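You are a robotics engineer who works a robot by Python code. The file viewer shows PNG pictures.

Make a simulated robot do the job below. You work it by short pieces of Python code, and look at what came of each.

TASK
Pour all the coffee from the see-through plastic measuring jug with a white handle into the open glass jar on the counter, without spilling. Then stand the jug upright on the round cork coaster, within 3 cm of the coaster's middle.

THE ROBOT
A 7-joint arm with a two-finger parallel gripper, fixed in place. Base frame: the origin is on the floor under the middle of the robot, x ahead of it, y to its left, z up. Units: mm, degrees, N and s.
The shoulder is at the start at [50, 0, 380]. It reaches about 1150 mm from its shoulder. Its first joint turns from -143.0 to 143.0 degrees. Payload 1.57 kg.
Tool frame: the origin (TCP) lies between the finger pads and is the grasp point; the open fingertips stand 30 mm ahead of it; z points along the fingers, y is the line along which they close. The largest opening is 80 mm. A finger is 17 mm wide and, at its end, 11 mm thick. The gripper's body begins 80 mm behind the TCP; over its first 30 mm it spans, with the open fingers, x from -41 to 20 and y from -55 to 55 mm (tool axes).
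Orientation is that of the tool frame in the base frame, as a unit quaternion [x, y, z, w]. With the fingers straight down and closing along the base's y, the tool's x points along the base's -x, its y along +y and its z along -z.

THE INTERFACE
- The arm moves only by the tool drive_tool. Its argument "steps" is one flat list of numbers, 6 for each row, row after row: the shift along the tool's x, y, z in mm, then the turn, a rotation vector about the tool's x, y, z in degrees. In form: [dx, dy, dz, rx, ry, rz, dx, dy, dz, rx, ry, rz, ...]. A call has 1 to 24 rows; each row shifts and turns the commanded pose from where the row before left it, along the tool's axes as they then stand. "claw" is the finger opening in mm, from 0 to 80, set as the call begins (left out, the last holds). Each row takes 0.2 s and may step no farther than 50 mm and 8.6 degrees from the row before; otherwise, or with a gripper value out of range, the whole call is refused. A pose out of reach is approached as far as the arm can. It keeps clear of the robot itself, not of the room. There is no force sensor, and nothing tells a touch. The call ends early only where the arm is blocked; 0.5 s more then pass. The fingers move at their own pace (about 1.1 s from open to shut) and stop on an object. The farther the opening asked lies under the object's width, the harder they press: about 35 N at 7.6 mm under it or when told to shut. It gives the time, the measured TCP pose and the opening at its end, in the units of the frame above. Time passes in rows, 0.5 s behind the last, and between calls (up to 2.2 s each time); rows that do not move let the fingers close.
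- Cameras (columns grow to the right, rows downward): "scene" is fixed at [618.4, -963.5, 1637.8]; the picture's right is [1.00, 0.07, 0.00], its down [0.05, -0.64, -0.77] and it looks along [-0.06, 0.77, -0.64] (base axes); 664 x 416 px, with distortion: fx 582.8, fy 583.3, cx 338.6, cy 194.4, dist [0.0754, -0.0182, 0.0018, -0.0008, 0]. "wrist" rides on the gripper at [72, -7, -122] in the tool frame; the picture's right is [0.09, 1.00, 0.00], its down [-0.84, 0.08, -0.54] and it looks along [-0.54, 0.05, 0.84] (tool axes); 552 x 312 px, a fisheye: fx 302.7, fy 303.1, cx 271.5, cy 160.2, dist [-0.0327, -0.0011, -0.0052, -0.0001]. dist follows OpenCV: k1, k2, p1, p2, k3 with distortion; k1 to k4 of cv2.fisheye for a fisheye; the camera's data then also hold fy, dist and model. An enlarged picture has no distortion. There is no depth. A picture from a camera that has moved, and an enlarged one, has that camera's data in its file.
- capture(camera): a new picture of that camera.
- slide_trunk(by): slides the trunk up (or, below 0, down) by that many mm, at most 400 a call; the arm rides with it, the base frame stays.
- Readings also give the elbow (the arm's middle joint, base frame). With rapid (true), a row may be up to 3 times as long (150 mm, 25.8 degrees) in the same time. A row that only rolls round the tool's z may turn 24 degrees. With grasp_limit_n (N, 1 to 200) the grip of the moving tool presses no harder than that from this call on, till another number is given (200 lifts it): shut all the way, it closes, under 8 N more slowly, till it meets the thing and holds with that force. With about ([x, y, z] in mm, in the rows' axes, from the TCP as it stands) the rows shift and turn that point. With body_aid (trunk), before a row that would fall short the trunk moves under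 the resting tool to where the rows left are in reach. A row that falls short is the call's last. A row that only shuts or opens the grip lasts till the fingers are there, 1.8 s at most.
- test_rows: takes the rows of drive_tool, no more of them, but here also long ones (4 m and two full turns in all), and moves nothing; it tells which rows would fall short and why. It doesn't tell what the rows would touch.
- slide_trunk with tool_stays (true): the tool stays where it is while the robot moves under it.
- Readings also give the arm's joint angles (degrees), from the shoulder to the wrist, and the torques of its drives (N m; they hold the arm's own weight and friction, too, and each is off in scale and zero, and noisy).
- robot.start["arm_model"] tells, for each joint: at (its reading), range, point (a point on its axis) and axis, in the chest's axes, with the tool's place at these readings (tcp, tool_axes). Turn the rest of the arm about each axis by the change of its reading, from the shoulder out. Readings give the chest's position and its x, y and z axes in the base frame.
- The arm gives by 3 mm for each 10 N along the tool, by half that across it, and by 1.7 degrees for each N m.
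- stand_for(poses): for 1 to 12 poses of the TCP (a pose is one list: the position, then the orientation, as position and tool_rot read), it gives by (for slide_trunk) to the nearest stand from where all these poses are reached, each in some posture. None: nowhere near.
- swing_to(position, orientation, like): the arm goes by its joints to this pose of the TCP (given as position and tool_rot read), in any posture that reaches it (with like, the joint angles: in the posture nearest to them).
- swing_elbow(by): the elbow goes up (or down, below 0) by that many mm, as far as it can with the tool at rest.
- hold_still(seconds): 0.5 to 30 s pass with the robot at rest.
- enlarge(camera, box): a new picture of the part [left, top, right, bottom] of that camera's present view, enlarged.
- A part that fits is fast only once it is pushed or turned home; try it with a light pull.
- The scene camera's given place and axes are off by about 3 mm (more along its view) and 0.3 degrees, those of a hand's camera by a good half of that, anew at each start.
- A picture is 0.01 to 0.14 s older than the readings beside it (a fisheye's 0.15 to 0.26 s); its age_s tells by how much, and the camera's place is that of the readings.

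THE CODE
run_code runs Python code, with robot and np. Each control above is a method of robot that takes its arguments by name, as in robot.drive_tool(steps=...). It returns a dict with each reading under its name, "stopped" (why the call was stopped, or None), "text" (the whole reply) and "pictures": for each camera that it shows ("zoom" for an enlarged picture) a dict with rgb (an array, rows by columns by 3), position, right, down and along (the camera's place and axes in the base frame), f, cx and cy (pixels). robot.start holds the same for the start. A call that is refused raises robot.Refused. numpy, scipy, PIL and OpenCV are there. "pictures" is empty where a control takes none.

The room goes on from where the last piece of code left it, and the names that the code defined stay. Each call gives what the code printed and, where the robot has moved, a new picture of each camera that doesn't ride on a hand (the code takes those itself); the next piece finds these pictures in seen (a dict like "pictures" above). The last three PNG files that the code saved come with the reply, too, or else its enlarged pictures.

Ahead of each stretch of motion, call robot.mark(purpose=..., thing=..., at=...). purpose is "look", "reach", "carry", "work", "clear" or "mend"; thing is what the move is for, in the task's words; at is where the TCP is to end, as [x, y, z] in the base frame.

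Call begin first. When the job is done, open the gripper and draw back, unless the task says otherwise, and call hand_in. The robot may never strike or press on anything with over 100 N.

Request:
begin()

```text
The code runs in /workdir/runs/start0.
clock: 0.0
position: [252.3, -281.9, 738.3]
tool_rot: [0.001, 1.0, -0.001, 0.001]
finger_gap: 80.1
joint angles: [43.7, -1.1, 5.4, 18.8, -11.4, 35.9, -46.6]
joint torques: [-0.19, -9.01, -1.81, -5.25, -0.05, -0.02, 0.06]
elbow: [90.7, -106.4, 991.3]
trunk travel left (down, up): [-100.0, 110.0]
chest position: [0.5, 0.7, 464.5]
chest axes: [[1.0, 0.0, 0.0001], [0.0, 1.0, 0.0], [-0.0001, 0.0, 1.0]]
at 0 s; pictures: scene
```

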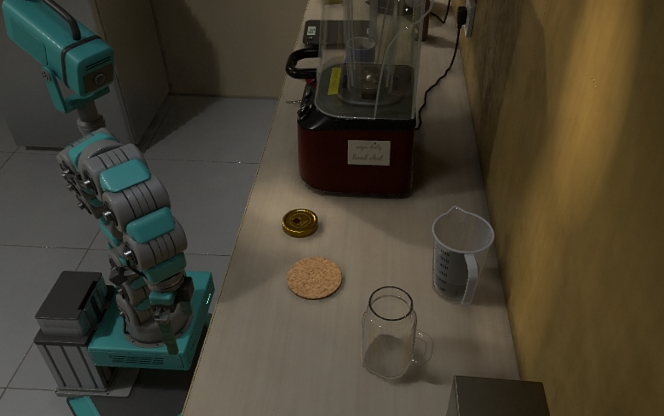

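```python
import json
print({k:v for k,v in robot.start.items() if k not in('pictures','text')})
print(robot.start['text'])
p=robot.start['pictures']['scene']
print({k:v for k,v in p.items() if k!='rgb'})
from PIL import Image
r=robot.enlarge(camera='scene',box=[415,195,515,315])
print(r['text']); zj=r['pictures']['zoom']; print({k:v for k,v in zj.items() if k!='rgb'}, zj['rgb'].shape)
Image.fromarray(zj['rgb']).save('zjug.png')
r=robot.enlarge(camera='scene',box=[345,275,455,395]); zr=r['pictures']['zoom']; Image.fromarray(zr['rgb']).save('zjar.png')
r=robot.capture(camera='wrist'); w0=r['pictures']['wrist']; Image.fromarray(w0['rgb']).save('w0.png')
print({k:v for k,v in w0.items() if k!='rgb'})
```

```text
{'stopped': None, 'clock': 0.0, 'position': [252.3, -281.9, 738.3], 'tool_rot': [0.001, 1.0, -0.001, 0.001], 'finger_gap': 80.1, 'joint angles': [43.7, -1.1, 5.4, 18.8, -11.4, 35.9, -46.6], 'joint torques': [-0.19, -9.01, -1.81, -5.25, -0.05, -0.02, 0.06], 'elbow': [90.7, -106.4, 991.3], 'trunk travel left (down, up)': [-100.0, 110.0], 'chest position': [0.5, 0.7, 464.5], 'chest axes': [[1.0, 0.0, 0.0001], [0.0, 1.0, 0.0], [-0.0001, 0.0, 1.0]], 'arm_model': {'at': [43.75, -1.07, 5.42, 18.79, -11.36, 35.93, -46.59], 'range': [[-141.0, 141.0], [-24.0, 37.0], [-36.0, 36.0], [-17.0, 37.0], [-164.0, 164.0], [-39.0, 39.0], [-172.0, 172.0]], 'point': [[50.0, 0.0, -84.7], [47.1, 2.8, 144.1], [36.6, 3.5, 287.5], [88.0, -107.3, 527.1], [135.0, -157.1, 549.1], [252.3, -281.3, 487.7], [252.3, -281.3, 427.7]], 'axis': [[-0.0001, 0.0, -1.0], [2.0745, 2.1671, -0.0003], [1.4425, -1.3808, 0.1123], [2.6863, 2.8673, 0.7502], [0.6537, -0.6924, 0.3054], [2.1814, 2.0595, -0.0001], [0.0, -0.0001, -1.0]], 'slides': [False, False, False, False, False, False, False], 'tcp': [252.3, -281.3,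 272.7], 'tool_axes': [[-1.0, 0.001, 0.0], [0.001, 1.0, -0.0001], [0.0, -0.0001, -1.0]]}}
clock: 0.0
position: [252.3, -281.9, 738.3]
tool_rot: [0.001, 1.0, -0.001, 0.001]
finger_gap: 80.1
joint angles: [43.7, -1.1, 5.4, 18.8, -11.4, 35.9, -46.6]
joint torques: [-0.19, -9.01, -1.81, -5.25, -0.05, -0.02, 0.06]
elbow: [90.7, -106.4, 991.3]
trunk travel left (down, up): [-100.0, 110.0]
chest position: [0.5, 0.7, 464.5]
chest axes: [[1.0, 0.0, 0.0001], [0.0, 1.0, 0.0], [-0.0001, 0.0, 1.0]]
{'position': array([ 618.4, -963.5, 1637.8]), 'right': array([0.9972, 0.0742, 0.    ]), 'down': array([ 0.0473, -0.6351, -0.771 ]), 'along': array([-0.0572,  0.7689, -0.6369]), 'f': 582.8, 'cx': 338.6, 'cy': 194.4, 'fy': 583.3, 'dist': array([ 0.0754, -0.0182,  0.0018, -0.0008,  0.    ]), 'model': 'radial', 'age_s': 0.031}
3.48 times; it has an f, cx and cy of its own
{'position': array([ 618.4, -963.5, 1637.8]), 'right': array([0.9972, 0.0742, 0.    ]), 'down': array([ 0.0473, -0.6351, -0.771 ]), 'along': array([-0.0572,  0.7689, -0.6369]), 'f': 2027.4, 'cx': -105.4, 'cy': -1.9, 'age_s': 0.031} (415, 664, 3)
{'position': array([ 179.7, -289. ,  858.3]), 'right': array([-0.0915,  0.9958, -0.0012]), 'down': array([0.8363, 0.0774, 0.5427]), 'along': array([ 0.5406,  0.0487, -0.8399]), 'f': 302.7, 'cx': 271.5, 'cy': 160.2, 'fy': 303.1, 'dist': array([-0.0327, -0.0011, -0.0052, -0.0001]), 'model': 'fisheye', 'age_s': 0.195}
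at 0 s; pictures: zjug.png, zjar.png, w0.png
```

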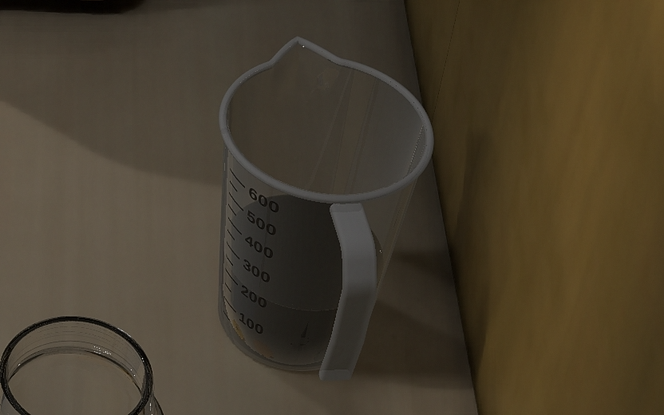

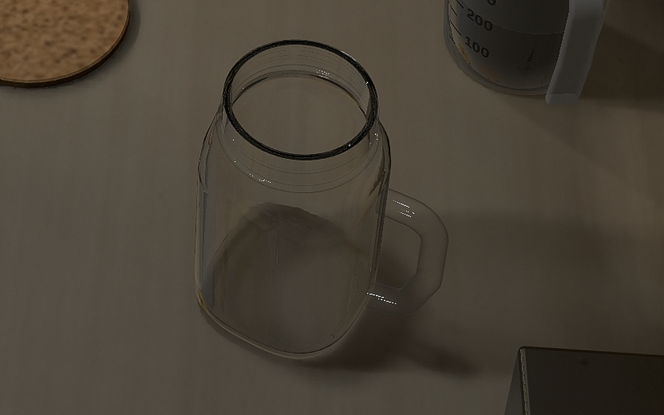

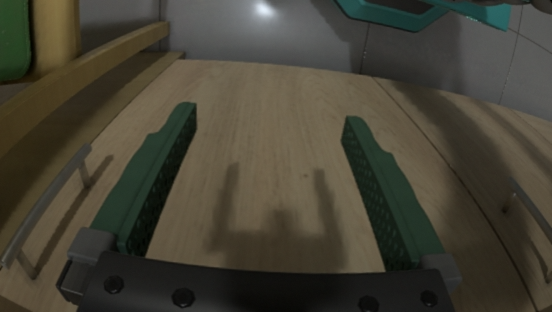

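```python
import cv2
def Z(box,name,cam='scene',gain=1.6):
    r=robot.enlarge(camera=cam,box=box); z=r['pictures']['zoom']
    im=(255*np.clip((z['rgb']/255.)*gain,0,1)**0.8).astype(np.uint8)
    Image.fromarray(im).save(name); return z
S=robot.start['pictures']['scene']
Image.fromarray((255*np.clip(S['rgb']/255.*1.5,0,1)**0.8).astype(np.uint8)).resize((1328,832),Image.LANCZOS).save('s.png')
zc=Z([260,195,370,310],'zc.png')
zb=Z([0,200,330,416],'zb.png')
```

```text
at 0 s; pictures: s.png, zc.png, zb.png
```

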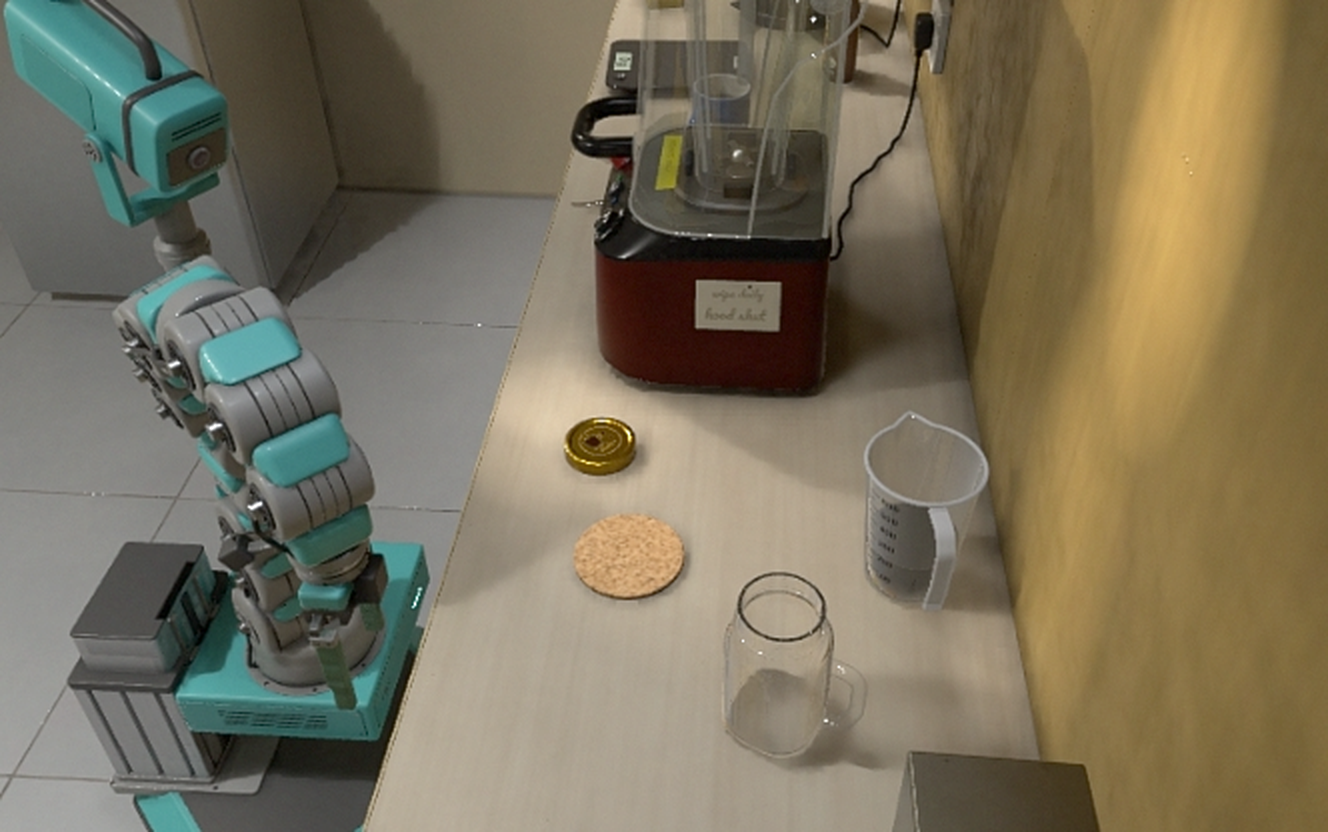

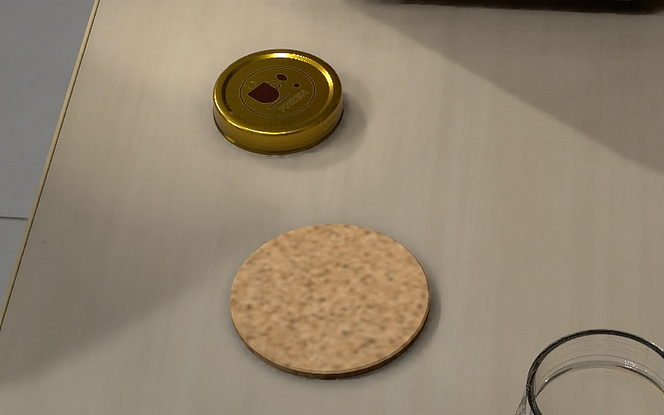

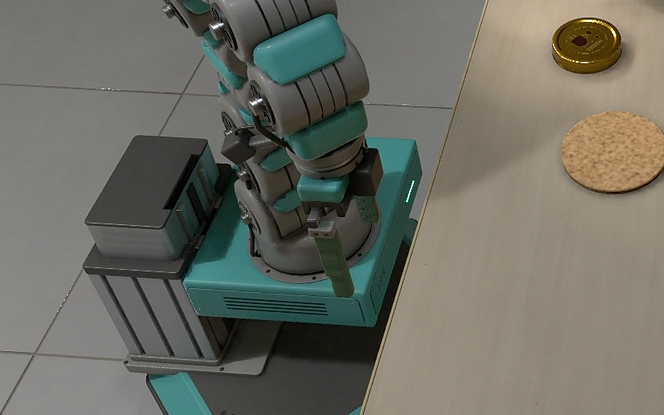

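```python
from scipy.spatial.transform import Rotation as Rot
np.set_printoptions(precision=2,suppress=True,linewidth=160)
def ray(p,u,v):
    m=p.get('model',None)
    if m=='radial':
        K=np.array([[p['f'],0,p['cx']],[0,p['fy'],p['cy']],[0,0,1]])
        x,y=cv2.undistortPoints(np.array([[[u,v]]],float),K,np.array(p['dist']))[0,0]
    elif m=='fisheye':
        K=np.array([[p['f'],0,p['cx']],[0,p['fy'],p['cy']],[0,0,1]])
        x,y=cv2.fisheye.undistortPoints(np.array([[[u,v]]],float),K,np.array(p['dist']))[0,0]
    else:
        x,y=(u-p['cx'])/p['f'],(v-p['cy'])/p['f']
    d=p['along']+x*p['right']+y*p['down']; return d/np.linalg.norm(d)
def hit(p,u,v,z,ax=2):
    d=ray(p,u,v); return p['position']+d*(z-p['position'][ax])/d[ax]
def proj(p,P):
    P=np.atleast_2d(P).astype(float)-p['position']
    C=np.stack([P@p['right'],P@p['down'],P@p['along']],1)
    m=p.get('model',None)
    if m is None: return np.stack([p['cx']+p['f']*C[:,0]/C[:,2],p['cy']+p['f']*C[:,1]/C[:,2]],1)
    K=np.array([[p['f'],0,p['cx']],[0,p['fy'],p['cy']],[0,0,1]])
    if m=='radial': return cv2.projectPoints(C,np.zeros(3),np.zeros(3),K,np.array(p['dist']))[0][:,0]
    return cv2.fisheye.projectPoints(C[:,None],np.zeros(3),np.zeros(3),K,np.array(p['dist']))[0][:,0]
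for h in (750,800,850,900,950):
    print(h,'edge',hit(S,184,414,h),hit(S,308,2,h),'back',hit(S,519,375,h),hit(S,470,110,h))
    a,b=hit(zc,231,299,h+5),hit(zc,429,296,h+5); print('  coaster',(a+b)/2,np.linalg.norm(a-b))
    a,b=hit(zc,213,92,h+14),hit(zc,342,92,h+14); print('  lid',(a+b)/2,np.linalg.norm(a-b))
    a,b=hit(zj,220,315,h),hit(zj,360,335,h); print('  jugbase',(a+b)/2,np.linalg.norm(a-b))
print('wrist: door bottom', [hit(w0,u,v,z) for z in (0,100) for u,v in((182,60),(370,76),(550,112))])
print(proj(S,[252.3,-281.9-45,708]))
```

```text
750 edge [ 329.79 -468.15  750.  ] [ 330.45 1285.33  750.  ] back [ 884.9  -354.86  750.  ] [888.4  517.71 750.  ]
  coaster [ 509.98 -164.16  755.  ] 110.78769309528577
  lid [460.82  -5.95 764.  ] 79.45875880105153
  jugbase [ 787.21 -169.27  750.  ] 79.70951209795096
800 edge [ 346.05 -496.04  800.  ] [ 346.67 1158.68  800.  ] back [ 869.89 -389.13  800.  ] [873.19 434.29 800.  ]
  coaster [ 516.12 -209.43  805.  ] 104.51290304684414
  lid [469.84 -60.74 814.  ] 74.91202277444066
  jugbase [ 777.7 -214.   800. ] 75.22035282232859
850 edge [ 362.3  -523.94  850.  ] [ 362.89 1032.03  850.  ] back [ 854.88 -423.41  850.  ] [857.98 350.87 850.  ]
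  coaster [ 522.26 -254.71  855.  ] 98.23811299840253
  lid [ 478.85 -115.53  864.  ] 70.3652867478298
  jugbase [ 768.19 -258.73  850.  ] 70.7311935467061
900 edge [ 378.55 -551.84  900.  ] [379.1  905.38 900.  ] back [ 839.88 -457.69  900.  ] [842.78 267.45 900.  ]
  coaster [ 528.4  -299.98  905.  ] 91.96332294996083
  lid [ 487.87 -170.33  914.  ] 65.81855072121893
  jugbase [ 758.69 -303.46  900.  ] 66.24203427108385
950 edge [ 394.81 -579.74  950.  ] [395.32 778.73 950.  ] back [ 824.87 -491.97  950.  ] [827.57 184.03 950.  ]
  coaster [ 534.54 -345.25  955.  ] 85.6885329015192
  lid [ 496.89 -225.12  964.  ] 61.271814694608075
  jugbase [ 749.18 -348.19  950.  ] 61.75287499546148
wrist: door bottom [array([ 405.17, -535.49,    0.  ]), array([401.78,  30.82,   0.  ]), array([357.52, 992.19,   0.  ]), array([ 378.9 , -506.77,  100.  ]), array([375.9 ,  -6.44, 100.  ]), array([336.8 , 842.92, 100.  ])]
[[168.4  352.73]]
at 0 s; pictures: none, as the robot has not moved
```

```python
zh=Z([440,240,500,310],'zh.png',gain=2.2)
zt=Z([425,198,505,268],'zt.png',gain=2.2)
zx=Z([400,320,600,416],'zx.png',gain=2.0)
print(zh['f']/S['f'])
```

```text
5.9648249828414555
at 0 s; pictures: zh.png, zt.png, zx.png
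```

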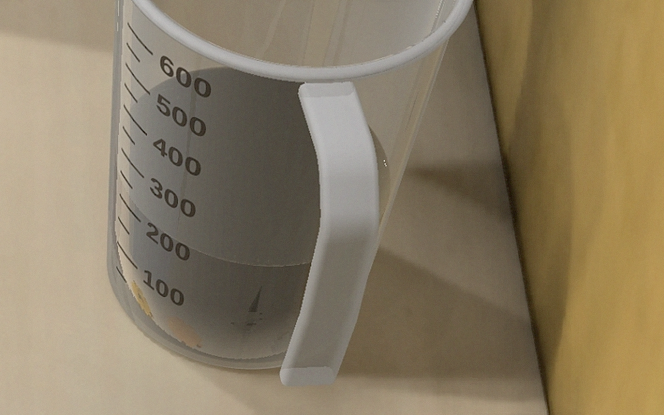

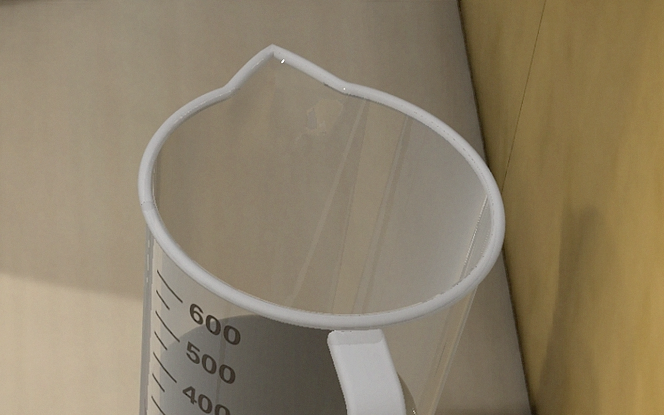

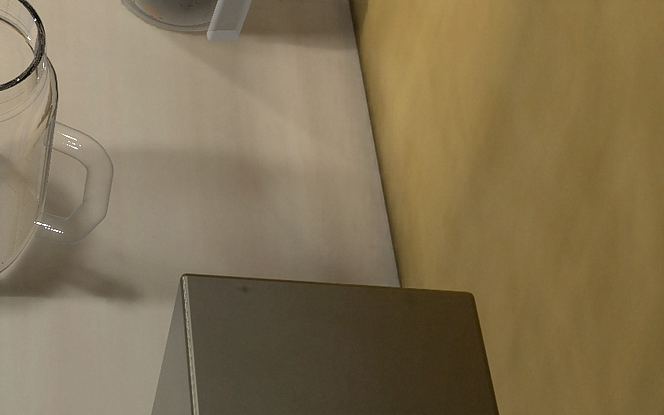

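```python
from scipy.optimize import least_squares
def fitc(p,pts,z):
    P=np.array([hit(p,u,v,z)[:2] for u,v in pts])
    f=lambda x:np.linalg.norm(P-x[:2],axis=1)-x[2]
    s=least_squares(f,[*P.mean(0),40]); return s.x,np.abs(s.fun).max()
jrim=[(146,180),(152,150),(175,118),(205,100),(380,97),(430,122),(470,160),(497,210),(490,255),(455,293),(400,315),(340,322),(280,313),(220,289),(170,248),(150,212)]
jbase=[(108,285),(118,315),(140,340),(175,358),(215,368),(255,370)]
rrim=[(225,100),(233,72),(262,48),(300,42),(340,51),(368,76),(376,105),(363,135),(335,152),(300,157),(262,149),(235,127)]
rbase=[(197,300),(210,325),(240,345),(290,359),(330,354),(355,335)]
h=850
print('jug base',fitc(zh,jbase,h+1))
for dz in (110,120,130,140,150):
    print(dz,'jug rim',fitc(zt,jrim,h+dz),'spout',hit(zt,273,48,h+dz),'hdl',hit(zt,356,333,h+dz-5))
print('jar base',fitc(zr,rbase,h+3))
for dz in (100,110,120,130,140,150):
    print(dz,'jar rim',fitc(zr,rrim,h+dz))
for dz in (100,150,200,250): print('box',dz,hit(zx,184,274,h+dz),hit(zx,472,292,h+dz))
print('blender',hit(S,305,187,h),hit(S,410,197,h))
```

```text
jug base (array([ 764.26, -257.82,   32.63]), np.float64(0.5497238843011374))
110 jug rim (array([ 774.06, -227.3 ,   49.65]), np.float64(0.83249726282898)) spout [ 766.05 -162.21  960.  ] hdl [ 780.47 -276.02  955.  ]
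120 jug rim (array([ 771.76, -238.16,   48.92]), np.float64(0.8202149188237371)) spout [ 763.87 -174.03  970.  ] hdl [ 778.1  -286.09  965.  ]
130 jug rim (array([ 769.46, -249.02,   48.19]), np.float64(0.8079325748008443)) spout [ 761.7  -185.85  980.  ] hdl [ 775.72 -296.16  975.  ]
140 jug rim (array([ 767.17, -259.88,   47.45]), np.float64(0.7956502309328073)) spout [ 759.52 -197.68  990.  ] hdl [ 773.35 -306.23  985.  ]
150 jug rim (array([ 764.87, -270.74,   46.72]), np.float64(0.7833678868095291)) spout [ 757.34 -209.5  1000.  ] hdl [ 770.98 -316.29  995.  ]
jar base (array([ 653.16, -406.6 ,   42.12]), np.float64(0.9061779381543289))
100 jar rim (array([ 654.36, -383.32,   32.35]), np.float64(0.6186310846241909))
110 jar rim (array([ 653.84, -391.76,   31.88]), np.float64(0.6096367387709449))
120 jar rim (array([ 653.31, -400.19,   31.41]), np.float64(0.6006423932044918))
130 jar rim (array([ 652.79, -408.63,   30.93]), np.float64(0.5916480474112547))
140 jar rim (array([ 652.27, -417.06,   30.46]), np.float64(0.5826537018700364))
150 jar rim (array([ 651.75, -425.5 ,   29.99]), np.float64(0.5736593561544368))
box 100 [ 739.98 -500.08  950.  ] [ 853.2  -499.85  950.  ]
box 150 [ 731.14 -533.77 1000.  ] [ 836.13 -533.55 1000.  ]
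box 200 [ 722.3  -567.46 1050.  ] [ 819.06 -567.26 1050.  ]
box 250 [ 713.47 -601.15 1100.  ] [ 801.99 -600.97 1100.  ]
blender [473.59   7.16 850.  ] [698.46  -9.78 850.  ]
at 0 s; pictures: none, as the robot has not moved
```

```python
AM=robot.start['arm_model']
q0=np.array(AM['at']); PT=np.array(AM['point']); AX=np.array(AM['axis']); RG=np.array(AM['range'])
R0=np.array(AM['tool_axes']).T
def fk(q,chest=464.5,allp=False):
    R=np.eye(3); t=np.zeros(3); pts=[]
    for i in range(7):
        pts.append(R@PT[i]+t+[0.5,0.7,chest])
        Ri=Rot.from_rotvec(AX[i]*np.radians(q[i]-q0[i])).as_matrix()
        t=t+R@(PT[i]-Ri@PT[i]); R=R@Ri
    p=R@np.array(AM['tcp'])+t+[0.5,0.7,chest]
    return (p,R@R0,np.array(pts)) if allp else (p,R@R0)
def ik(p,R,qi,chest=464.5,w=0.02):
    def f(q):
        a,b=fk(q,chest); return np.r_[a-p,Rot.from_matrix(b@R.T).as_rotvec()*300,w*(q-qi)*np.linalg.norm(AX,axis=1)]
    s=least_squares(f,np.clip(qi,RG[:,0]+.01,RG[:,1]-.01),bounds=(RG[:,0],RG[:,1]))
    return s.x,np.linalg.norm(s.fun[:6])
def ori(yaw,pitch,roll=0):
    # tool z along yaw, pitched down; camera up at roll 0
    B=np.array([[0,0,1],[0,-1,0],[1,0,0]],float).T
    return (Rot.from_euler('ZY',[yaw,pitch],degrees=True).as_matrix()@B@Rot.from_euler('z',roll,degrees=True).as_matrix())
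def pose7(p,R): return [*map(float,p),*map(float,Rot.from_matrix(R).as_quat())]
for pit in (0,15,30,40,50,60):
    R=ori(7,pit); p=np.array([776,-335,945.])
    r=robot.stand_for(poses=[pose7(p,R)])
    print(pit,r['text'])
    for ch in (464.5,574):
        for qi in ([25,10,0,15,0,0,160],[25,10,0,15,160,0,0],[25,10,0,15,-160,0,0],[25,10,0,15,90,0,90]):
            q,e=ik(p,R,np.array(qi,float),ch); print('   ',ch,q,round(e,1))
zg=Z([125,255,215,365],'zg.png',gain=2.2)
```

```text
0 by: 100.0
    464.5 [ 27.69  14.71   8.28  -0.43  47.44  20.9  140.58] 70.2
    464.5 [ 27.7   14.71   8.28  -0.42  47.46  20.89 140.56] 70.2
    464.5 [  28.5    15.     -3.6     6.8  -113.49   -9.06  -56.66] 73.9
    464.5 [ 27.69  14.71   8.28  -0.42  47.45  20.89 140.57] 70.2
    574 [ 29.4   17.48   8.65   0.33  56.5   20.33 129.47] 32.4
    574 [ 29.41  17.47   8.64   0.35  56.54  20.32 129.42] 32.4
    574 [  30.49   17.63   -4.54    6.08 -105.57   -9.47  -65.61] 35.3
    574 [ 29.41  17.48   8.64   0.34  56.52  20.33 129.45] 32.4
15 by: 100.0
    464.5 [ 26.89  13.53   7.26  -1.09  35.24  24.85 148.47] 93.1
    464.5 [-11.97   6.43  26.07  14.13 164.    -5.19 -35.62] 126.8
    464.5 [  25.94   13.84   -1.42    8.52 -130.72  -11.05  -47.23] 96.3
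    464.5 [ 26.89  13.53   7.26  -1.09  35.24  24.85 148.47] 93.1
    574 [ 28.39  16.03   7.46  -0.78  40.21  24.32 142.11] 50.4
    574 [-14.46   6.79  31.01  15.1  164.    -4.   -44.14] 98.1
    574 [  28.12   16.37   -2.52    7.95 -124.54  -11.28  -53.78] 53.7
    574 [ 28.39  16.03   7.46  -0.78  40.21  24.32 142.1 ] 50.4
30 by: None
    464.5 [ 25.84  12.66   6.25  -1.5   26.22  28.56 152.23] 123.6
    464.5 [ -6.18   7.86  21.71  13.45 164.    -9.05 -30.78] 145.7
    464.5 [  23.82   12.83    0.35    9.87 -145.21  -13.03  -40.63] 125.5
    464.5 [ 25.85  12.66   6.25  -1.5   26.23  28.56 152.23] 123.6
    574 [ 27.02  14.98   6.33  -1.37  28.99  28.16 148.22] 77.8
    574 [ -7.87   8.93  25.23  14.35 164.    -7.9  -36.2 ] 108.5
    574 [  25.62   15.22   -0.55    9.5  -140.75  -13.12  -45.43] 80.0
    574 [ 27.02  14.98   6.33  -1.37  29.    28.16 148.22] 77.8
40 by: None
    464.5 [ 25.1   12.24   5.55  -1.71  21.12  30.89 153.35] 146.7
    464.5 [ -2.8    8.59  19.13  13.01 164.   -11.57 -28.92] 163.2
    464.5 [  23.02   12.32    1.06   10.5  -153.31  -14.44  -37.24] 147.9
    464.5 [ 25.11  12.24   5.55  -1.71  21.12  30.89 153.35] 146.7
    574 [ 26.07  14.47   5.57  -1.63  22.97  30.55 150.34] 99.6
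    574 [ -4.1    9.96  21.89  13.77 164.   -10.57 -32.9 ] 122.1
    574 [  24.41   14.62    0.39   10.27 -150.04  -14.42  -41.06] 100.9
    574 [ 26.07  14.47   5.57  -1.63  22.97  30.55 150.34] 99.6
50 by: None
    464.5 [ 24.38  11.92   4.8   -1.87  16.41  33.11 153.66] 171.3
    464.5 [  0.36   9.21  16.71  12.6  164.   -14.   -27.89] 183.5
    464.5 [  22.7    11.96    1.39   10.91 -160.17  -15.98  -34.6 ] 171.9
    464.5 [ 24.38  11.92   4.8   -1.87  16.41  33.11 153.66] 171.3
    574 [ 25.16  14.1    4.77  -1.83  17.6   32.81 151.39] 123.2
    574 [ -0.64  10.79  18.88  13.21 164.   -13.16 -30.79] 139.5
    574 [  23.68   14.17    0.96   10.8  -158.04  -15.86  -37.51] 123.9
    574 [ 25.16  14.1    4.77  -1.83  17.61  32.81 151.39] 123.2
60 by: None
    464.5 [ 23.71  11.7    3.98  -2.    11.88  35.23 153.26] 196.9
    464.5 [  3.42   9.76  14.39  12.24 164.   -16.35 -27.56] 205.6
    464.5 [  24.12   11.75    0.5    11.13 -164.    -17.67  -32.99] 197.2
    464.5 [  3.42   9.76  14.39  12.24 164.   -16.35 -27.56] 205.6
    574 [ 24.29  13.84   3.94  -1.98  12.62  34.97 151.59] 148.1
    574 [  2.63  11.51  16.07  12.69 164.   -15.67 -29.61] 159.5
    574 [  23.96   13.89    0.75   11.11 -163.99  -17.46  -34.91] 148.4
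    574 [  2.63  11.51  16.07  12.69 164.   -15.67 -29.61] 159.5
at 0 s; pictures: scene, zg.png
```

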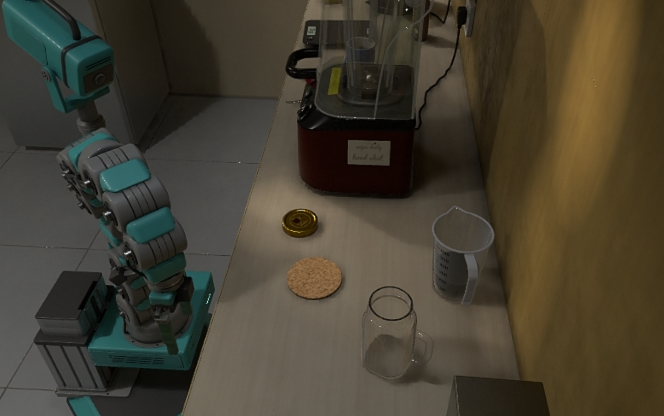

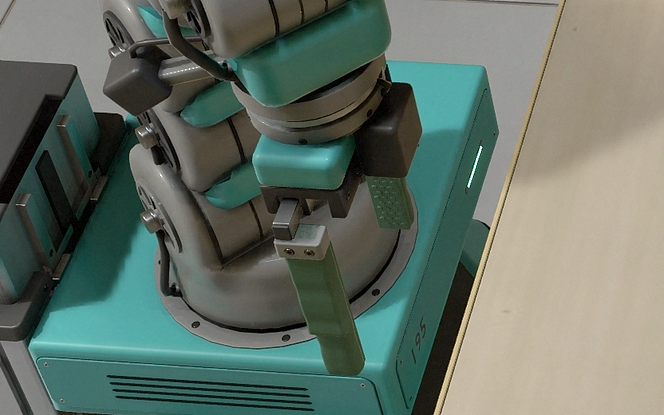

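```python
def Rx(a): c,s=np.cos(a),np.sin(a); return np.array([[1,0,0],[0,c,-s],[0,s,c]])
def Ry(a): c,s=np.cos(a),np.sin(a); return np.array([[c,0,s],[0,1,0],[-s,0,c]])
def Rz(a): c,s=np.cos(a),np.sin(a); return np.array([[c,-s,0],[s,c,0],[0,0,1]])
def fk(q,chest=464.5,allp=False):
    a=np.radians(q); p=np.array([50.3,0.3,chest-84.2]); R=Rz(-a[0]); pts=[p.copy()]
    seq=[(85,Ry(a[1])),(72,Ry(a[1])),(72,Ry(a[1])),(72,Rx(a[2])),(72,Rx(a[2]))]+[(72,Ry(a[3]))]*4+[(72,Rz(a[4])),(63,Ry(a[5])),(72,Ry(a[5])),(72,Ry(a[5])),(60,Rz(a[6])),(155,np.eye(3))]
    for L,M in seq:
        p=p+R[:,2]*L; R=R@M; pts.append(p.copy())
    return (p,R,np.array(pts)) if allp else (p,R)
p,R,pts=fk(q0,allp=True); print(p,R); print(pts-[0,0,464.5]); print(PT)
```

```text
[ 252.47 -281.03  737.77] [[-1.  0. -0.]
 [ 0.  1.  0.]
 [ 0.  0. -1.]]
[[  50.3     0.3   -84.2 ]
 [  50.3     0.3     0.8 ]
 [  49.33    1.23   72.79]
 [  47.39    3.09  144.74]
 [  44.47    5.88  216.62]
 [  36.87    3.74  288.19]
 [  24.65   -3.3   358.79]
 [  29.8   -25.98  426.93]
 [  51.78  -61.88  485.35]
 [  88.25 -107.17  527.81]
 [ 135.32 -157.03  549.79]
 [ 176.5  -200.65  569.02]
 [ 223.47 -250.4   546.59]
 [ 252.47 -281.1   488.27]
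 [ 252.47 -281.08  428.27]
 [ 252.47 -281.03  273.27]]
[[  50.     0.   -84.7]
 [  47.1    2.8  144.1]
 [  36.6    3.5  287.5]
 [  88.  -107.3  527.1]
 [ 135.  -157.1  549.1]
 [ 252.3 -281.3  487.7]
 [ 252.3 -281.3  427.7]]
at 0 s; pictures: none, as the robot has not moved
```

```python
GN=np.linalg.norm(AX,axis=1)
def dens(pts,n=4): return np.concatenate([np.linspace(a,b,n,endpoint=False) for a,b in zip(pts[:-1],pts[1:])])
def cclear(q,ch,h=850,ex=360):
    P=dens(fk(q,ch,True)[2][:-1]); dx=np.maximum(ex-P[:,0],0); dz=np.maximum(P[:,2]-h,0); return np.hypot(dx,dz).min()
for yaw in (7,-5,-20):
  for pit in (0,10,20,30,40):
    R=ori(yaw,pit); p=np.array([776,-335,945.])
    out=[]
    for qi in ([25,5,0,15,0,10,160],[25,5,0,15,0,10,-160]):
        q,e=ik(p,R,np.array(qi,float),574.); out.append(f'{q.round(0)} e{e:.1f} cl{cclear(q,574.):.0f}')
    print(yaw,pit,out)
```

```text
7 0 ['[ 2. 11. 25. 11. 47. 14. 94.] e0.0 cl88', '[ 49.  12.  -6.  15. -74. -17. -99.] e0.0 cl95']
7 10 ['[ 14.  12.  16.  10.  43.  16. 110.] e0.0 cl121', '[ 54.  12.  -9.  12. -92. -17. -76.] e0.0 cl124']
7 20 ['[ 25.  14.   8.   7.  40.  20. 126.] e0.0 cl120', '[ -32.   -2.   36.   13.  -88.   10. -172.] e116.3 cl111']
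7 30 ['[ 35.  18.   2.  -1.  37.  27. 144.] e0.1 cl66', '[-105.  -24.   24.   13. -151.   29. -172.] e93.3 cl15']
7 40 ['[ 34.  19.   2.  -4.  31.  31. 151.] e26.3 cl43', '[-112.  -24.   20.   13. -150.   33. -172.] e107.5 cl16']
-5 0 ['[-13.   7.  31.  11.  24.   7. 100.] e0.0 cl86', '[  38.   10.   -2.   18.  -67.  -11. -112.] e0.0 cl95']
-5 10 ['[  5.   9.  19.  13.  25.   9. 121.] e0.0 cl125', '[ -16.    4.   31.   15.  -69.    4. -172.] e54.4 cl104']
-5 20 ['[ 19.  11.   9.  11.  25.  14. 137.] e0.0 cl149', '[ -21.    3.   30.   13.  -69.    8. -172.] e71.5 cl122']
-5 30 ['[ 28.  14.   3.   5.  23.  21. 150.] e0.0 cl116', '[ -22.    4.   28.   12.  -65.   12. -172.] e91.9 cl135']
-5 40 ['[ 31.  19.   1.  -4.  20.  31. 162.] e12.4 cl41', '[ -19.    5.   24.   12.  -57.   15. -172.] e115.0 cl145']
-20 0 ['[ 11.   8.  13.  19. -12.  -4. 167.] e0.0 cl95', '[  21.    8.    5.   20.  -23.   -5. -167.] e0.0 cl95']
-20 10 ['[ 16.   9.   8.  17.   6.   2. 160.] e0.0 cl125', '[   5.    8.   16.   16.  -36.    3. -172.] e0.1 cl124']
-20 20 ['[ 23.  10.   3.  13.   8.   9. 167.] e0.0 cl153', '[  -7.    8.   19.   12.  -43.   10. -172.] e16.8 cl145']
-20 30 ['[ 25.  12.   1.   8.   6.  17. 172.] e0.0 cl133', '[  -1.   10.   14.   11.  -33.   14. -172.] e39.1 cl155']
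-20 40 ['[ 17.  19.   5.  -4.   1.  30. 172.] e5.3 cl32', '[  53.   20.  -14.   -7.   14.   30. -172.] e21.4 cl37']
at 0 s; pictures: none, as the robot has not moved
```

```python
from scipy.spatial.transform import Slerp
def rows_from(poses,p,R):
    out=[]
    for p1,R1 in poses:
        out+= [*(R.T@(p1-p)),*np.degrees(Rot.from_matrix(R.T@R1).as_rotvec())]; p,R=p1,R1
    return [float(x) for x in out]
def mx(rows):
    a=np.array(rows).reshape(-1,6); return len(a),np.linalg.norm(a[:,:3],axis=1).max().round(1),np.linalg.norm(a[:,3:],axis=1).max().round(2)
CH=574.5
pL=np.array([560,-325,1060.]); RL=ori(0,22)
qL,e=ik(pL,RL,np.array([20,5,5,15,25,14,135.]),CH); print(qL,e,cclear(qL,CH))
for s in np.linspace(0,1,9):
    q=q0+(qL-q0)*s; p,R=fk(q,CH); print(round(s,2),p,p+30*R[:,2],R[:,2])
print('servo',[hit(zg,u,v,293.3,0) for u,v in((395,85),(414,85),(421,110),(408,178))])
print('servo at z=818',[hit(zg,u,v,818.3) for u,v in((358,172),(408,178),(421,135))])
```

```text
[ 31.32   3.42  10.69  13.24  24.07  21.26 133.77] 0.005299276273539486 273.6792625812982
0.0 [ 252.47 -281.03  847.77] [ 252.47 -281.02  817.77] [-0.  0. -1.]
0.12 [ 302.89 -287.67  858.72] [ 307.36 -287.96  829.06] [ 0.15 -0.01 -0.99]
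0.25 [ 351.58 -292.5   875.3 ] [ 360.46 -292.85  846.65] [ 0.3  -0.01 -0.96]
0.38 [ 397.5  -296.26  897.15] [ 410.6  -296.49  870.16] [ 0.44 -0.01 -0.9 ]
0.5 [ 439.76 -299.72  923.7 ] [ 456.75 -299.75  898.98] [ 0.57 -0.   -0.82]
0.62 [ 477.6  -303.66  954.21] [ 498.09 -303.48  932.3 ] [ 0.68  0.01 -0.73]
0.75 [ 510.47 -308.78  987.78] [ 533.96 -308.48  969.13] [ 0.78  0.01 -0.62]
0.88 [ 538.   -315.72 1023.41] [ 563.95 -315.47 1008.35] [ 0.86  0.01 -0.5 ]
1.0 [ 560. -325. 1060.] [ 587.82 -325.   1048.76] [ 0.93 -0.   -0.37]
servo [array([ 293.3 , -265.38,  849.76]), array([ 293.3 , -244.79,  827.3 ]), array([ 293.3 , -243.46,  807.68]), array([ 293.3 , -275.53,  794.25])]
servo at z=818 [array([ 277.89, -293.31,  818.3 ]), array([ 302.57, -295.15,  818.3 ]), array([ 301.68, -268.42,  818.3 ])]
at 0 s; pictures: none, as the robot has not moved
```

```python
def resample(fun,n,wrot=50/8.6,ease=False):
    ss=np.linspace(0,1,400); ps=[fun(s) for s in ss]
    d=[0]+[max(np.linalg.norm(b[0]-a[0]),wrot*np.degrees(Rot.from_matrix(a[1].T@b[1]).magnitude())) for a,b in zip(ps[:-1],ps[1:])]
    c=np.cumsum(d); u=np.arange(1,n+1)/n
    if ease: u=(1-ease)*u+ease*(0.5-0.5*np.cos(np.pi*u))
    return [fun(float(np.interp(x*c[-1],c,ss))) for x in u]
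def f1(s):
    P=np.array([[252.3,-281.9,848.3],[275,-285,1010],[400,-310,1110],pL]); b=np.array([(1-s)**3,3*s*(1-s)**2,3*s*s*(1-s),s**3])
    return b@P, fk(q0+(qL-q0)*s,CH)[1]
path=resample(f1,24)
q=q0.copy()
for p,R in path[1::2]:
    q,e=ik(p,R,q,CH); print(p,p+30*R[:,2],q,round(e,1))
print(mx(rows_from(path,*fk(q0,CH))))
```

```text
[ 260.99 -283.27  890.84] [ 264.24 -283.5   861.02] [ 46.41  -0.84   5.    16.48  -6.25  37.29 -34.11] 0.0
[ 274.16 -285.53  929.24] [ 280.61 -285.87  899.94] [ 48.6   -0.29   4.85  14.23  -0.85  38.43 -19.99] 0.0
[ 291.31 -288.5   963.33] [ 300.82 -288.84  934.88] [46.77  0.23  6.   12.26  1.4  39.   -3.08] 1.8
[ 311.96 -292.02  993.01] [ 324.38 -292.28  965.7 ] [44.04  0.77  7.18 10.63  3.27 39.   14.35] 3.8
[ 335.68 -295.95 1018.14] [ 350.82 -296.08  992.24] [43.85  1.71  7.43  8.99  7.95 39.   31.09] 2.0
[ 362.09 -300.15 1038.65] [ 379.75 -300.14 1014.4 ] [43.57  2.59  7.62  7.83 12.54 38.43 47.9 ] 0.0
[ 390.85 -304.5  1054.44] [ 410.8  -304.35 1032.04] [42.99  3.07  7.8   7.64 16.3  36.82 64.18] 0.0
[ 421.64 -308.89 1065.45] [ 443.66 -308.64 1045.07] [42.27  3.33  7.89  8.1  19.49 34.54 79.67] 0.0
[ 454.2  -313.22 1071.58] [ 478.03 -312.92 1053.36] [41.51  3.43  7.88  9.1  22.43 31.73 94.19] 0.0
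[ 488.26 -317.41 1072.77] [ 513.66 -317.12 1056.81] [ 40.71   3.47   7.79  10.46  25.5   28.54 107.68] 0.0
[ 523.6  -321.36 1068.94] [ 550.33 -321.17 1055.32] [ 39.75   3.54   7.65  12.04  29.04  25.11 120.01] 0.0
[ 560. -325. 1060.] [ 587.82 -325.   1048.76] [ 38.42   3.71   7.56  13.69  33.36  21.55 130.94] 0.0
(24, np.float64(22.6), np.float64(8.02))
at 0 s; pictures: none, as the robot has not moved
```

```python
def f1(s):
    P=np.array([[252.3,-281.9,848.3],[300,-287,1010],[410,-310,1105],pL]); b=np.array([(1-s)**3,3*s*(1-s)**2,3*s*s*(1-s),s**3])
    return b@P, ori(0,90-68*(1-(1-s)**1.35),-180*(1-s))
path=resample(f1,24)
q=q0.copy()
for p,R in path[1::3]:
    q,e=ik(p,R,q,CH); print(p,p+30*R[:,2],q,round(e,1))
def st(r):
    global cur,P_,R_
    cur=r; P_=np.array(r['position'],float); R_=Rot.from_quat(r['tool_rot']).as_matrix()
    print(r['stopped'],r['clock'],P_,'ypr',ypr(R_),'gap',r['finger_gap'],'q',r['joint angles'],'tq',r['joint torques'],'ch',r['chest position'][2])
def ypr(R):
    z=R[:,2]; y=np.degrees(np.arctan2(z[1],z[0])); p=-np.degrees(np.arcsin(z[2])); M=ori(y,p).T@R
    return np.array([y,p,np.degrees(np.arctan2(M[1,0],M[0,0]))])
robot.mark(purpose='reach',thing='measuring jug (its white handle)',at=[560,-325,1060])
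st(robot.slide_trunk(by=108))
rows=rows_from(path,P_,R_); print(mx(rows)); print(robot.test_rows(steps=rows)['text'])
```

```text
[ 264.92 -283.45  885.75] [ 268.69 -283.45  855.99] [ 46.41  -0.91   5.35  16.85  -5.83  36.75 -34.24] 0.0
[ 288.37 -286.92  937.  ] [ 297.51 -286.92  908.43] [ 49.53  -0.37   5.56  14.31   2.67  37.46 -13.05] 0.0
[ 317.18 -291.56  981.52] [ 331.17 -291.56  954.99] [51.54  0.35  5.9  12.43 11.03 37.25 10.21] 0.0
[ 351.28 -297.1  1018.32] [ 369.49 -297.1   994.47] [52.55  1.01  6.1  11.45 18.81 35.91 34.14] 0.0
[ 390.64 -303.3  1046.32] [ 412.32 -303.3  1025.58] [52.85  1.53  5.96 11.4  25.83 33.47 57.45] 0.0
[ 435.22 -309.87 1064.37] [ 459.62 -309.87 1046.91] [52.57  1.95  5.39 12.11 32.39 30.24 79.43] 0.0
[ 485.05 -316.53 1071.16] [ 511.42 -316.53 1056.86] [ 51.6    2.48   4.44  13.18  38.93  26.64 100.03] 0.0
[ 540.29 -322.96 1065.17] [ 567.9  -322.96 1053.44] [ 49.84   3.38   3.15  14.1   45.47  23.23 119.93] 0.0
None 1.9 [ 252.7 -280.7  844.8] ypr [-45.06  89.84 135.06] gap 80.1 q [43.8, -1.0, 5.3, 18.7, -11.2, 36.0, -46.7] tq [-0.68, -8.15, -2.12, -4.99, 0.0, -0.21, 0.0] ch 571.5
(24, np.float64(23.3), np.float64(8.05))
every row is in reach
at 2 s; pictures: scene
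```

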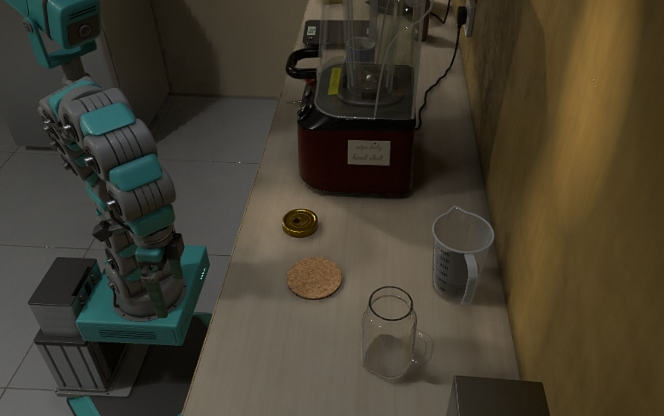

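```python
def W(name,cam='wrist',gain=1.5,sc=2):
    w=robot.capture(camera=cam)['pictures'][cam]
    im=(255*np.clip((w['rgb']/255.)*gain,0,1)**0.8).astype(np.uint8)
    Image.fromarray(im).resize((im.shape[1]*sc,im.shape[0]*sc),Image.LANCZOS).save(name); return w
w1=W('w1.png')
print(w1['position'])
```

```text
[ 181.1 -287.7  965.4]
at 2 s; pictures: w1.png
```

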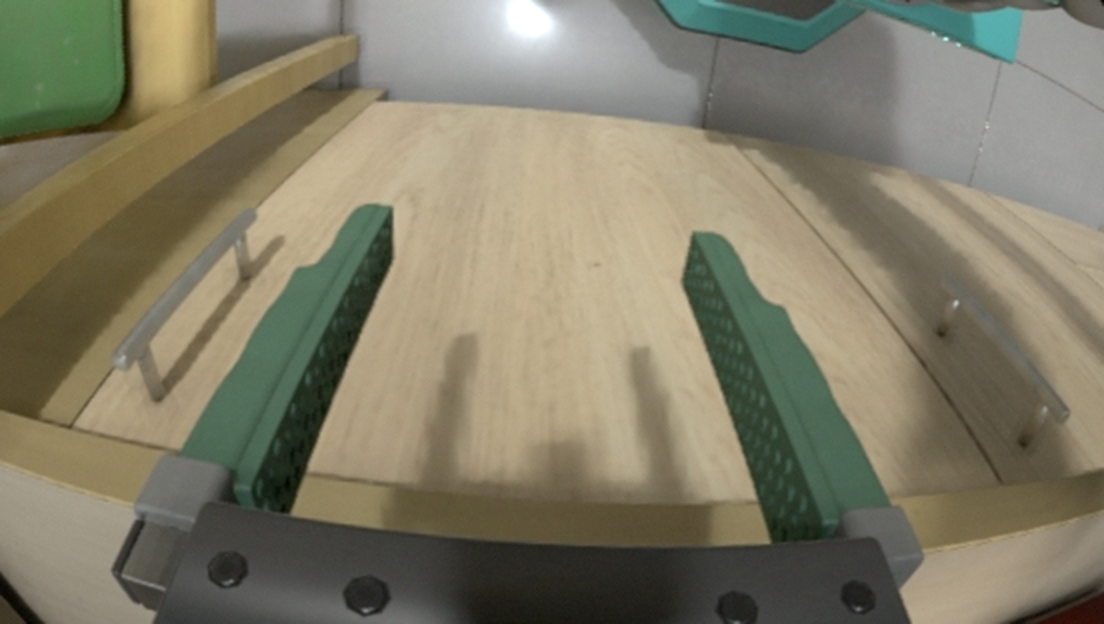

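```python
for (u,v) in ((0,462),(120,502),(925,551),(1100,512)):
    d=ray(w1,(u+.5)/2-.5,(v+.5)/2-.5)
    # edge: x = 362.5+(h-850)*0.325
    o=w1['position']; t=(362.5+(o[2]-850)*0.325-o[0])/(d[0]-0.325*d[2]); print(o+t*d)
```

```text
[ 361.03 -530.93  845.47]
[ 361.05 -444.5   845.53]
[ 361.13 -105.88  845.77]
[361.08  54.64 845.63]
at 2 s; pictures: none, as the robot has not moved
```

```python
h=846.
st(robot.drive_tool(steps=rows))
w2=W('w2.png')
```

```text
None 7.7 [ 561.3 -325.9 1059.8] ypr [ 0.21 22.17  0.21] gap 80.1 q [48.0, 4.0, 3.1, 13.7, 45.6, 22.6, 128.3] tq [0.03, -13.5, -0.1, -5.92, 1.19, -0.69, 0.04] ch 572.9
at 8 s; pictures: scene, w2.png
```

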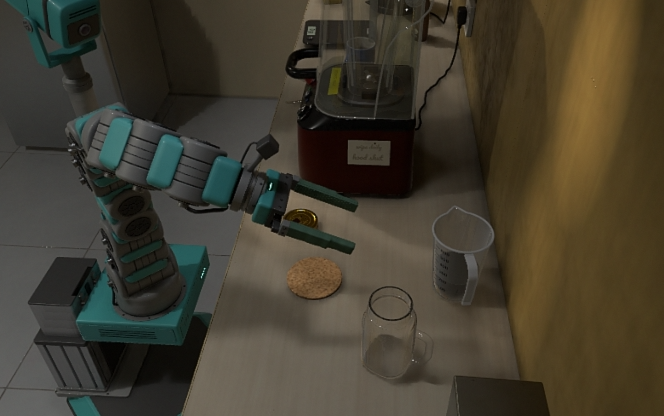

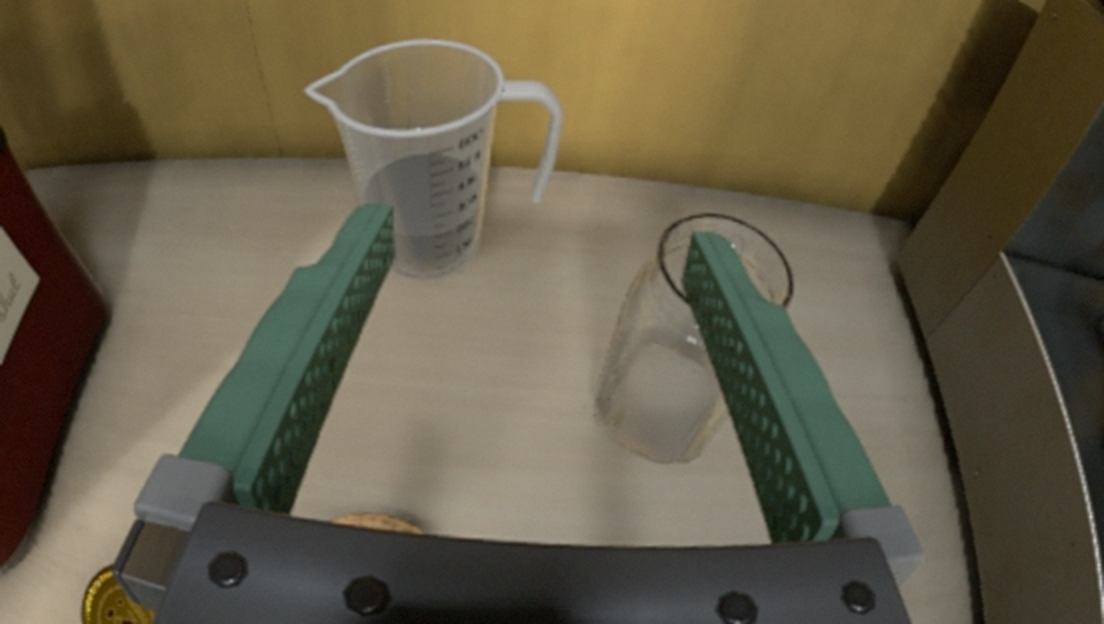

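```python
a1=Z([145,10,295,145],'a1.png','wrist',1.5)
a2=Z([225,25,295,110],'a2.png','wrist',1.5)
a3=Z([280,0,552,312],'a3.png','wrist',1.7)
for a in (a1,a2,a3): print({k:v for k,v in a.items() if k!='rgb'},a['rgb'].shape)
```

```text
{'position': array([ 474.2, -319.6, 1172.2]), 'right': array([ 0.04, -1.  ,  0.08]), 'down': array([-0.82, -0.08, -0.57]), 'along': array([ 0.57, -0.05, -0.82]), 'f': 945.3, 'cx': 470.7, 'cy': 578.8, 'age_s': 0.205} (552, 552, 3)
{'position': array([ 474.2, -319.6, 1172.2]), 'right': array([ 0.04, -1.  ,  0.08]), 'down': array([-0.82, -0.08, -0.57]), 'along': array([ 0.57, -0.05, -0.82]), 'f': 1730.4, 'cx': 348.1, 'cy': 841.7, 'age_s': 0.205} (552, 552, 3)
{'position': array([ 474.2, -319.6, 1172.2]), 'right': array([ 0.04, -1.  ,  0.08]), 'down': array([-0.82, -0.08, -0.57]), 'along': array([ 0.57, -0.05, -0.82]), 'f': 177.8, 'cx': 170.6, 'cy': 381.0, 'age_s': 0.205} (552, 552, 3)
at 8 s; pictures: a1.png, a2.png, a3.png
```

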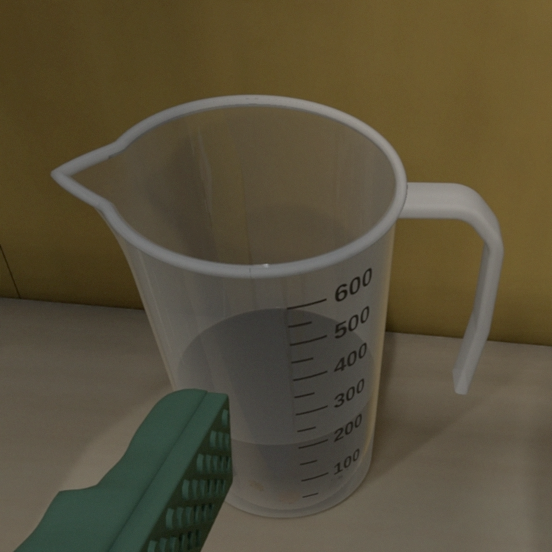

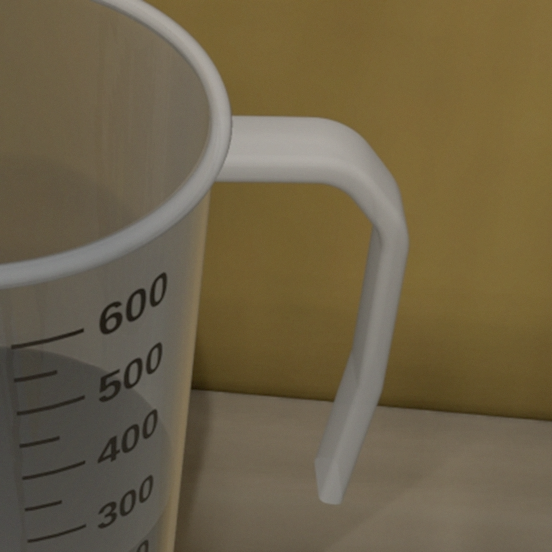

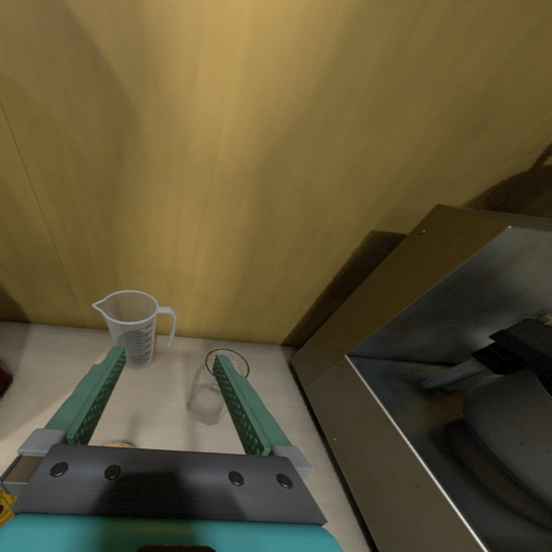

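```python
def tri(*obs):
    A=np.zeros((3,3)); b=np.zeros(3); L=[]
    for p,u,v in obs:
        d=ray(p,u,v); M=np.eye(3)-np.outer(d,d); A+=M; b+=M@p['position']; L.append((M,p['position']))
    X=np.linalg.solve(A,b); return X,[round(np.linalg.norm(M@(X-o)),1) for M,o in L]
jrim_w=[(130,138),(165,115),(205,104),(250,100),(300,105),(350,122),(385,148),(401,185),(392,215),(360,246),(310,265),(260,271),(200,267),(150,248),(118,222)]
for z in (975,980,984,988):
    print(z,fitc(zt,jrim,z),fitc(a1,jrim_w,z))
print('spout',tri((zt,273,48),(a1,56,175)))
hw=lambda u,v:((u+.5)/2-.5,(v+.5)/2-.5)
rrim_w=[hw(*x) for x in [(660,255),(667,230),(690,217),(712,214),(745,222),(775,245),(791,275),(788,300),(672,287)]]
for z in (968,972,976,980):
    print(z,'jar',fitc(zr,rrim,z),fitc(w2,rrim_w,z))
print('jug base w',fitc(a1,[(228,503),(255,515),(285,518),(320,512),(350,496),(368,472)],h+1), fitc(zh,jbase,h+1))
print('handle tip near corner',tri((zh,284,384),(a2,330,502)))
print('appl top corners',tri((zx,184,274),(a3,510,226)),tri((zx,472,292),(a3,437,205)))
print('appl base',hit(a3,290,362,h),hit(a3,368,550,h), hit(w2,*hw(975,620),h))
for yy in (-590,-600,-610): print(yy,[hit(a3,u,v,yy,1) for u,v in((346,356),(470,550),(510,226),(437,205))])
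print('wall',hit(w2,*hw(600,175),h),hit(w2,*hw(200,158),h))
```

```text
975 (array([ 770.61, -243.59,   48.55]), np.float64(0.8140737470068231)) (array([ 777.53, -248.69,   51.28]), np.float64(0.6788089572223868))
980 (array([ 769.46, -249.02,   48.19]), np.float64(0.8079325748008443)) (array([ 769.84, -250.49,   49.98]), np.float64(0.6615977765019636))
984 (array([ 768.55, -253.36,   47.89]), np.float64(0.8030196372761438)) (array([ 763.69, -251.93,   48.94]), np.float64(0.6478288319878871))
988 (array([ 767.63, -257.71,   47.6 ]), np.float64(0.7981066997516493)) (array([ 757.53, -253.36,   47.9 ]), np.float64(0.6340598876716612))
spout (array([ 761.74, -185.54,  979.62]), [np.float64(0.1), np.float64(0.1)])
968 jar (array([ 653.42, -398.51,   31.5 ]), np.float64(0.6024412623979529)) (array([ 658.71, -417.76,   33.9 ]), np.float64(0.5650264260441062))
972 jar (array([ 653.21, -401.88,   31.31]), np.float64(0.5988435239867265)) (array([ 655.09, -415.84,   33.23]), np.float64(0.553958327571948))
976 jar (array([ 653.  , -405.25,   31.12]), np.float64(0.5952457857356421)) (array([ 651.48, -413.91,   32.57]), np.float64(0.5428902291295472))
980 jar (array([ 652.79, -408.63,   30.93]), np.float64(0.5916480474112547)) (array([ 647.86, -411.99,   31.9 ]), np.float64(0.5318221307775772))
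jug base w (array([ 765.79, -251.8 ,   38.5 ]), np.float64(0.15128606277048107)) (array([ 765.01, -254.23,   32.8 ]), np.float64(0.5525186171004819))
handle tip near corner (array([ 772.34, -327.15,  887.76]), [np.float64(1.5), np.float64(1.5)])
appl top corners (array([ 703.42, -633.97, 1145.91]), [np.float64(2.4), np.float64(2.4)]) (array([ 784.9 , -633.45, 1145.5 ]), [np.float64(1.9), np.float64(1.9)])
appl base [ 793.64 -648.52  846.  ] [ 432.54 -634.31  846.  ] [ 483.82 -640.15  846.  ]
-590 [array([ 666.88, -590.  ,  997.94]), array([ 452.89, -590.  ,  988.16]), array([ 669.15, -590.  , 1148.74]), array([ 739.97, -590.  , 1148.32])]
-600 [array([ 674. , -600. ,  991.5]), array([ 452.11, -600.  ,  981.35]), array([ 676.36, -600.  , 1147.88]), array([ 749.79, -600.  , 1147.43])]
-610 [array([ 681.13, -610.  ,  985.06]), array([ 451.32, -610.  ,  974.54]), array([ 683.57, -610.  , 1147.01]), array([ 759.62, -610.  , 1146.55])]
wall [ 855.1  -379.46  846.  ] [856.63 -15.68 846.  ]
at 8 s; pictures: none, as the robot has not moved
```

```python
JC=np.array([768.3,-250.6,h]); ang=np.radians(97); es=np.array([np.cos(ang),np.sin(ang),0]); en=np.array([np.sin(ang),-np.cos(ang),0])
def hitpl(p,u,v,o,n):
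    d=ray(p,u,v); return p['position']+d*((o-p['position'])@n)/(d@n)
def loc(P): d=P-JC; return np.array([d@es,d@en,d[2]])
print('outer near edge');
for u,v in [(228,160),(335,158),(370,180),(400,222),(408,245),(384,385),(340,500)]: print(loc(hitpl(a2,u,v,JC-7*en,en)))
print('inner near edge')
for u,v in [(220,181),(330,183),(355,200),(382,238),(357,385),(320,497)]: print(loc(hitpl(a2,u,v,JC-7*en,en)))
print('far edge')
for u,v in [(235,116),(330,118),(372,225),(351,355),(315,460)]: print(loc(hitpl(a2,u,v,JC+7*en,en)))
print('wall'); 
for u,v in [(209,200),(190,390),(175,545)]: print(loc(hitpl(a2,u,v,JC,en)))
print('scene handle edges')
for (u1,v1,u2,v2,s) in [(320,225,379,222,-80),(299,300,360,297,-80),(280,378,336,378,-77)]:
    print(loc(hitpl(zh,u1,v1,JC+s*es,es)),loc(hitpl(zh,u2,v2,JC+s*es,es)))
print('marks',[loc(hitpl(a1,u,v,JC-r_*en,en)).round(0) for u,v,r_ in((288,308,45),(296,446,38),(303,480,36))],'liquid front',loc(hitpl(a1,275,446,JC-38*en,en)),'back',loc(hitpl(a1,280,309,JC+38*en,en)))
a4=Z([290,95,410,240],'a4.png','wrist',1.6)
g2=Z([190,120,370,265],'g2.png','scene',2.0)
```

```text
outer near edge
[-51.13  -7.   130.24]
[-71.47  -7.   131.16]
[-78.61  -7.   126.59]
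[-85.46  -7.   117.33]
[-87.65  -7.   112.04]
[-86.34  -7.    76.33]
[-79.38  -7.    42.21]
inner near edge
[-49.71  -7.   125.7 ]
[-70.9   -7.   125.75]
[-76.08  -7.   122.11]
[-82.23  -7.   113.57]
[-80.43  -7.    76.28]
[-74.63  -7.    43.17]
far edge
[-53.13   7.   130.48]
[-71.68   7.   130.56]
[-82.2    7.   106.53]
[-80.63   7.    72.84]
[-74.62   7.    41.64]
wall
[-48.03   0.   116.61]
[-44.61  -0.    68.6 ]
[-41.31   0.    20.56]
scene handle edges
[-80.    -5.08 111.75] [-80.    10.48 112.09]
[-80.    -6.57  82.35] [-80.     9.85  82.66]
[-77.    -6.28  46.78] [-77.     9.37  45.88]
marks [array([-11., -45., 117.]), array([ -8., -38.,  43.]), array([-10., -36.,  20.])] liquid front [ -0.19 -38.    43.09] back [-0.48 38.   48.51]
at 8 s; pictures: a4.png, g2.png
```

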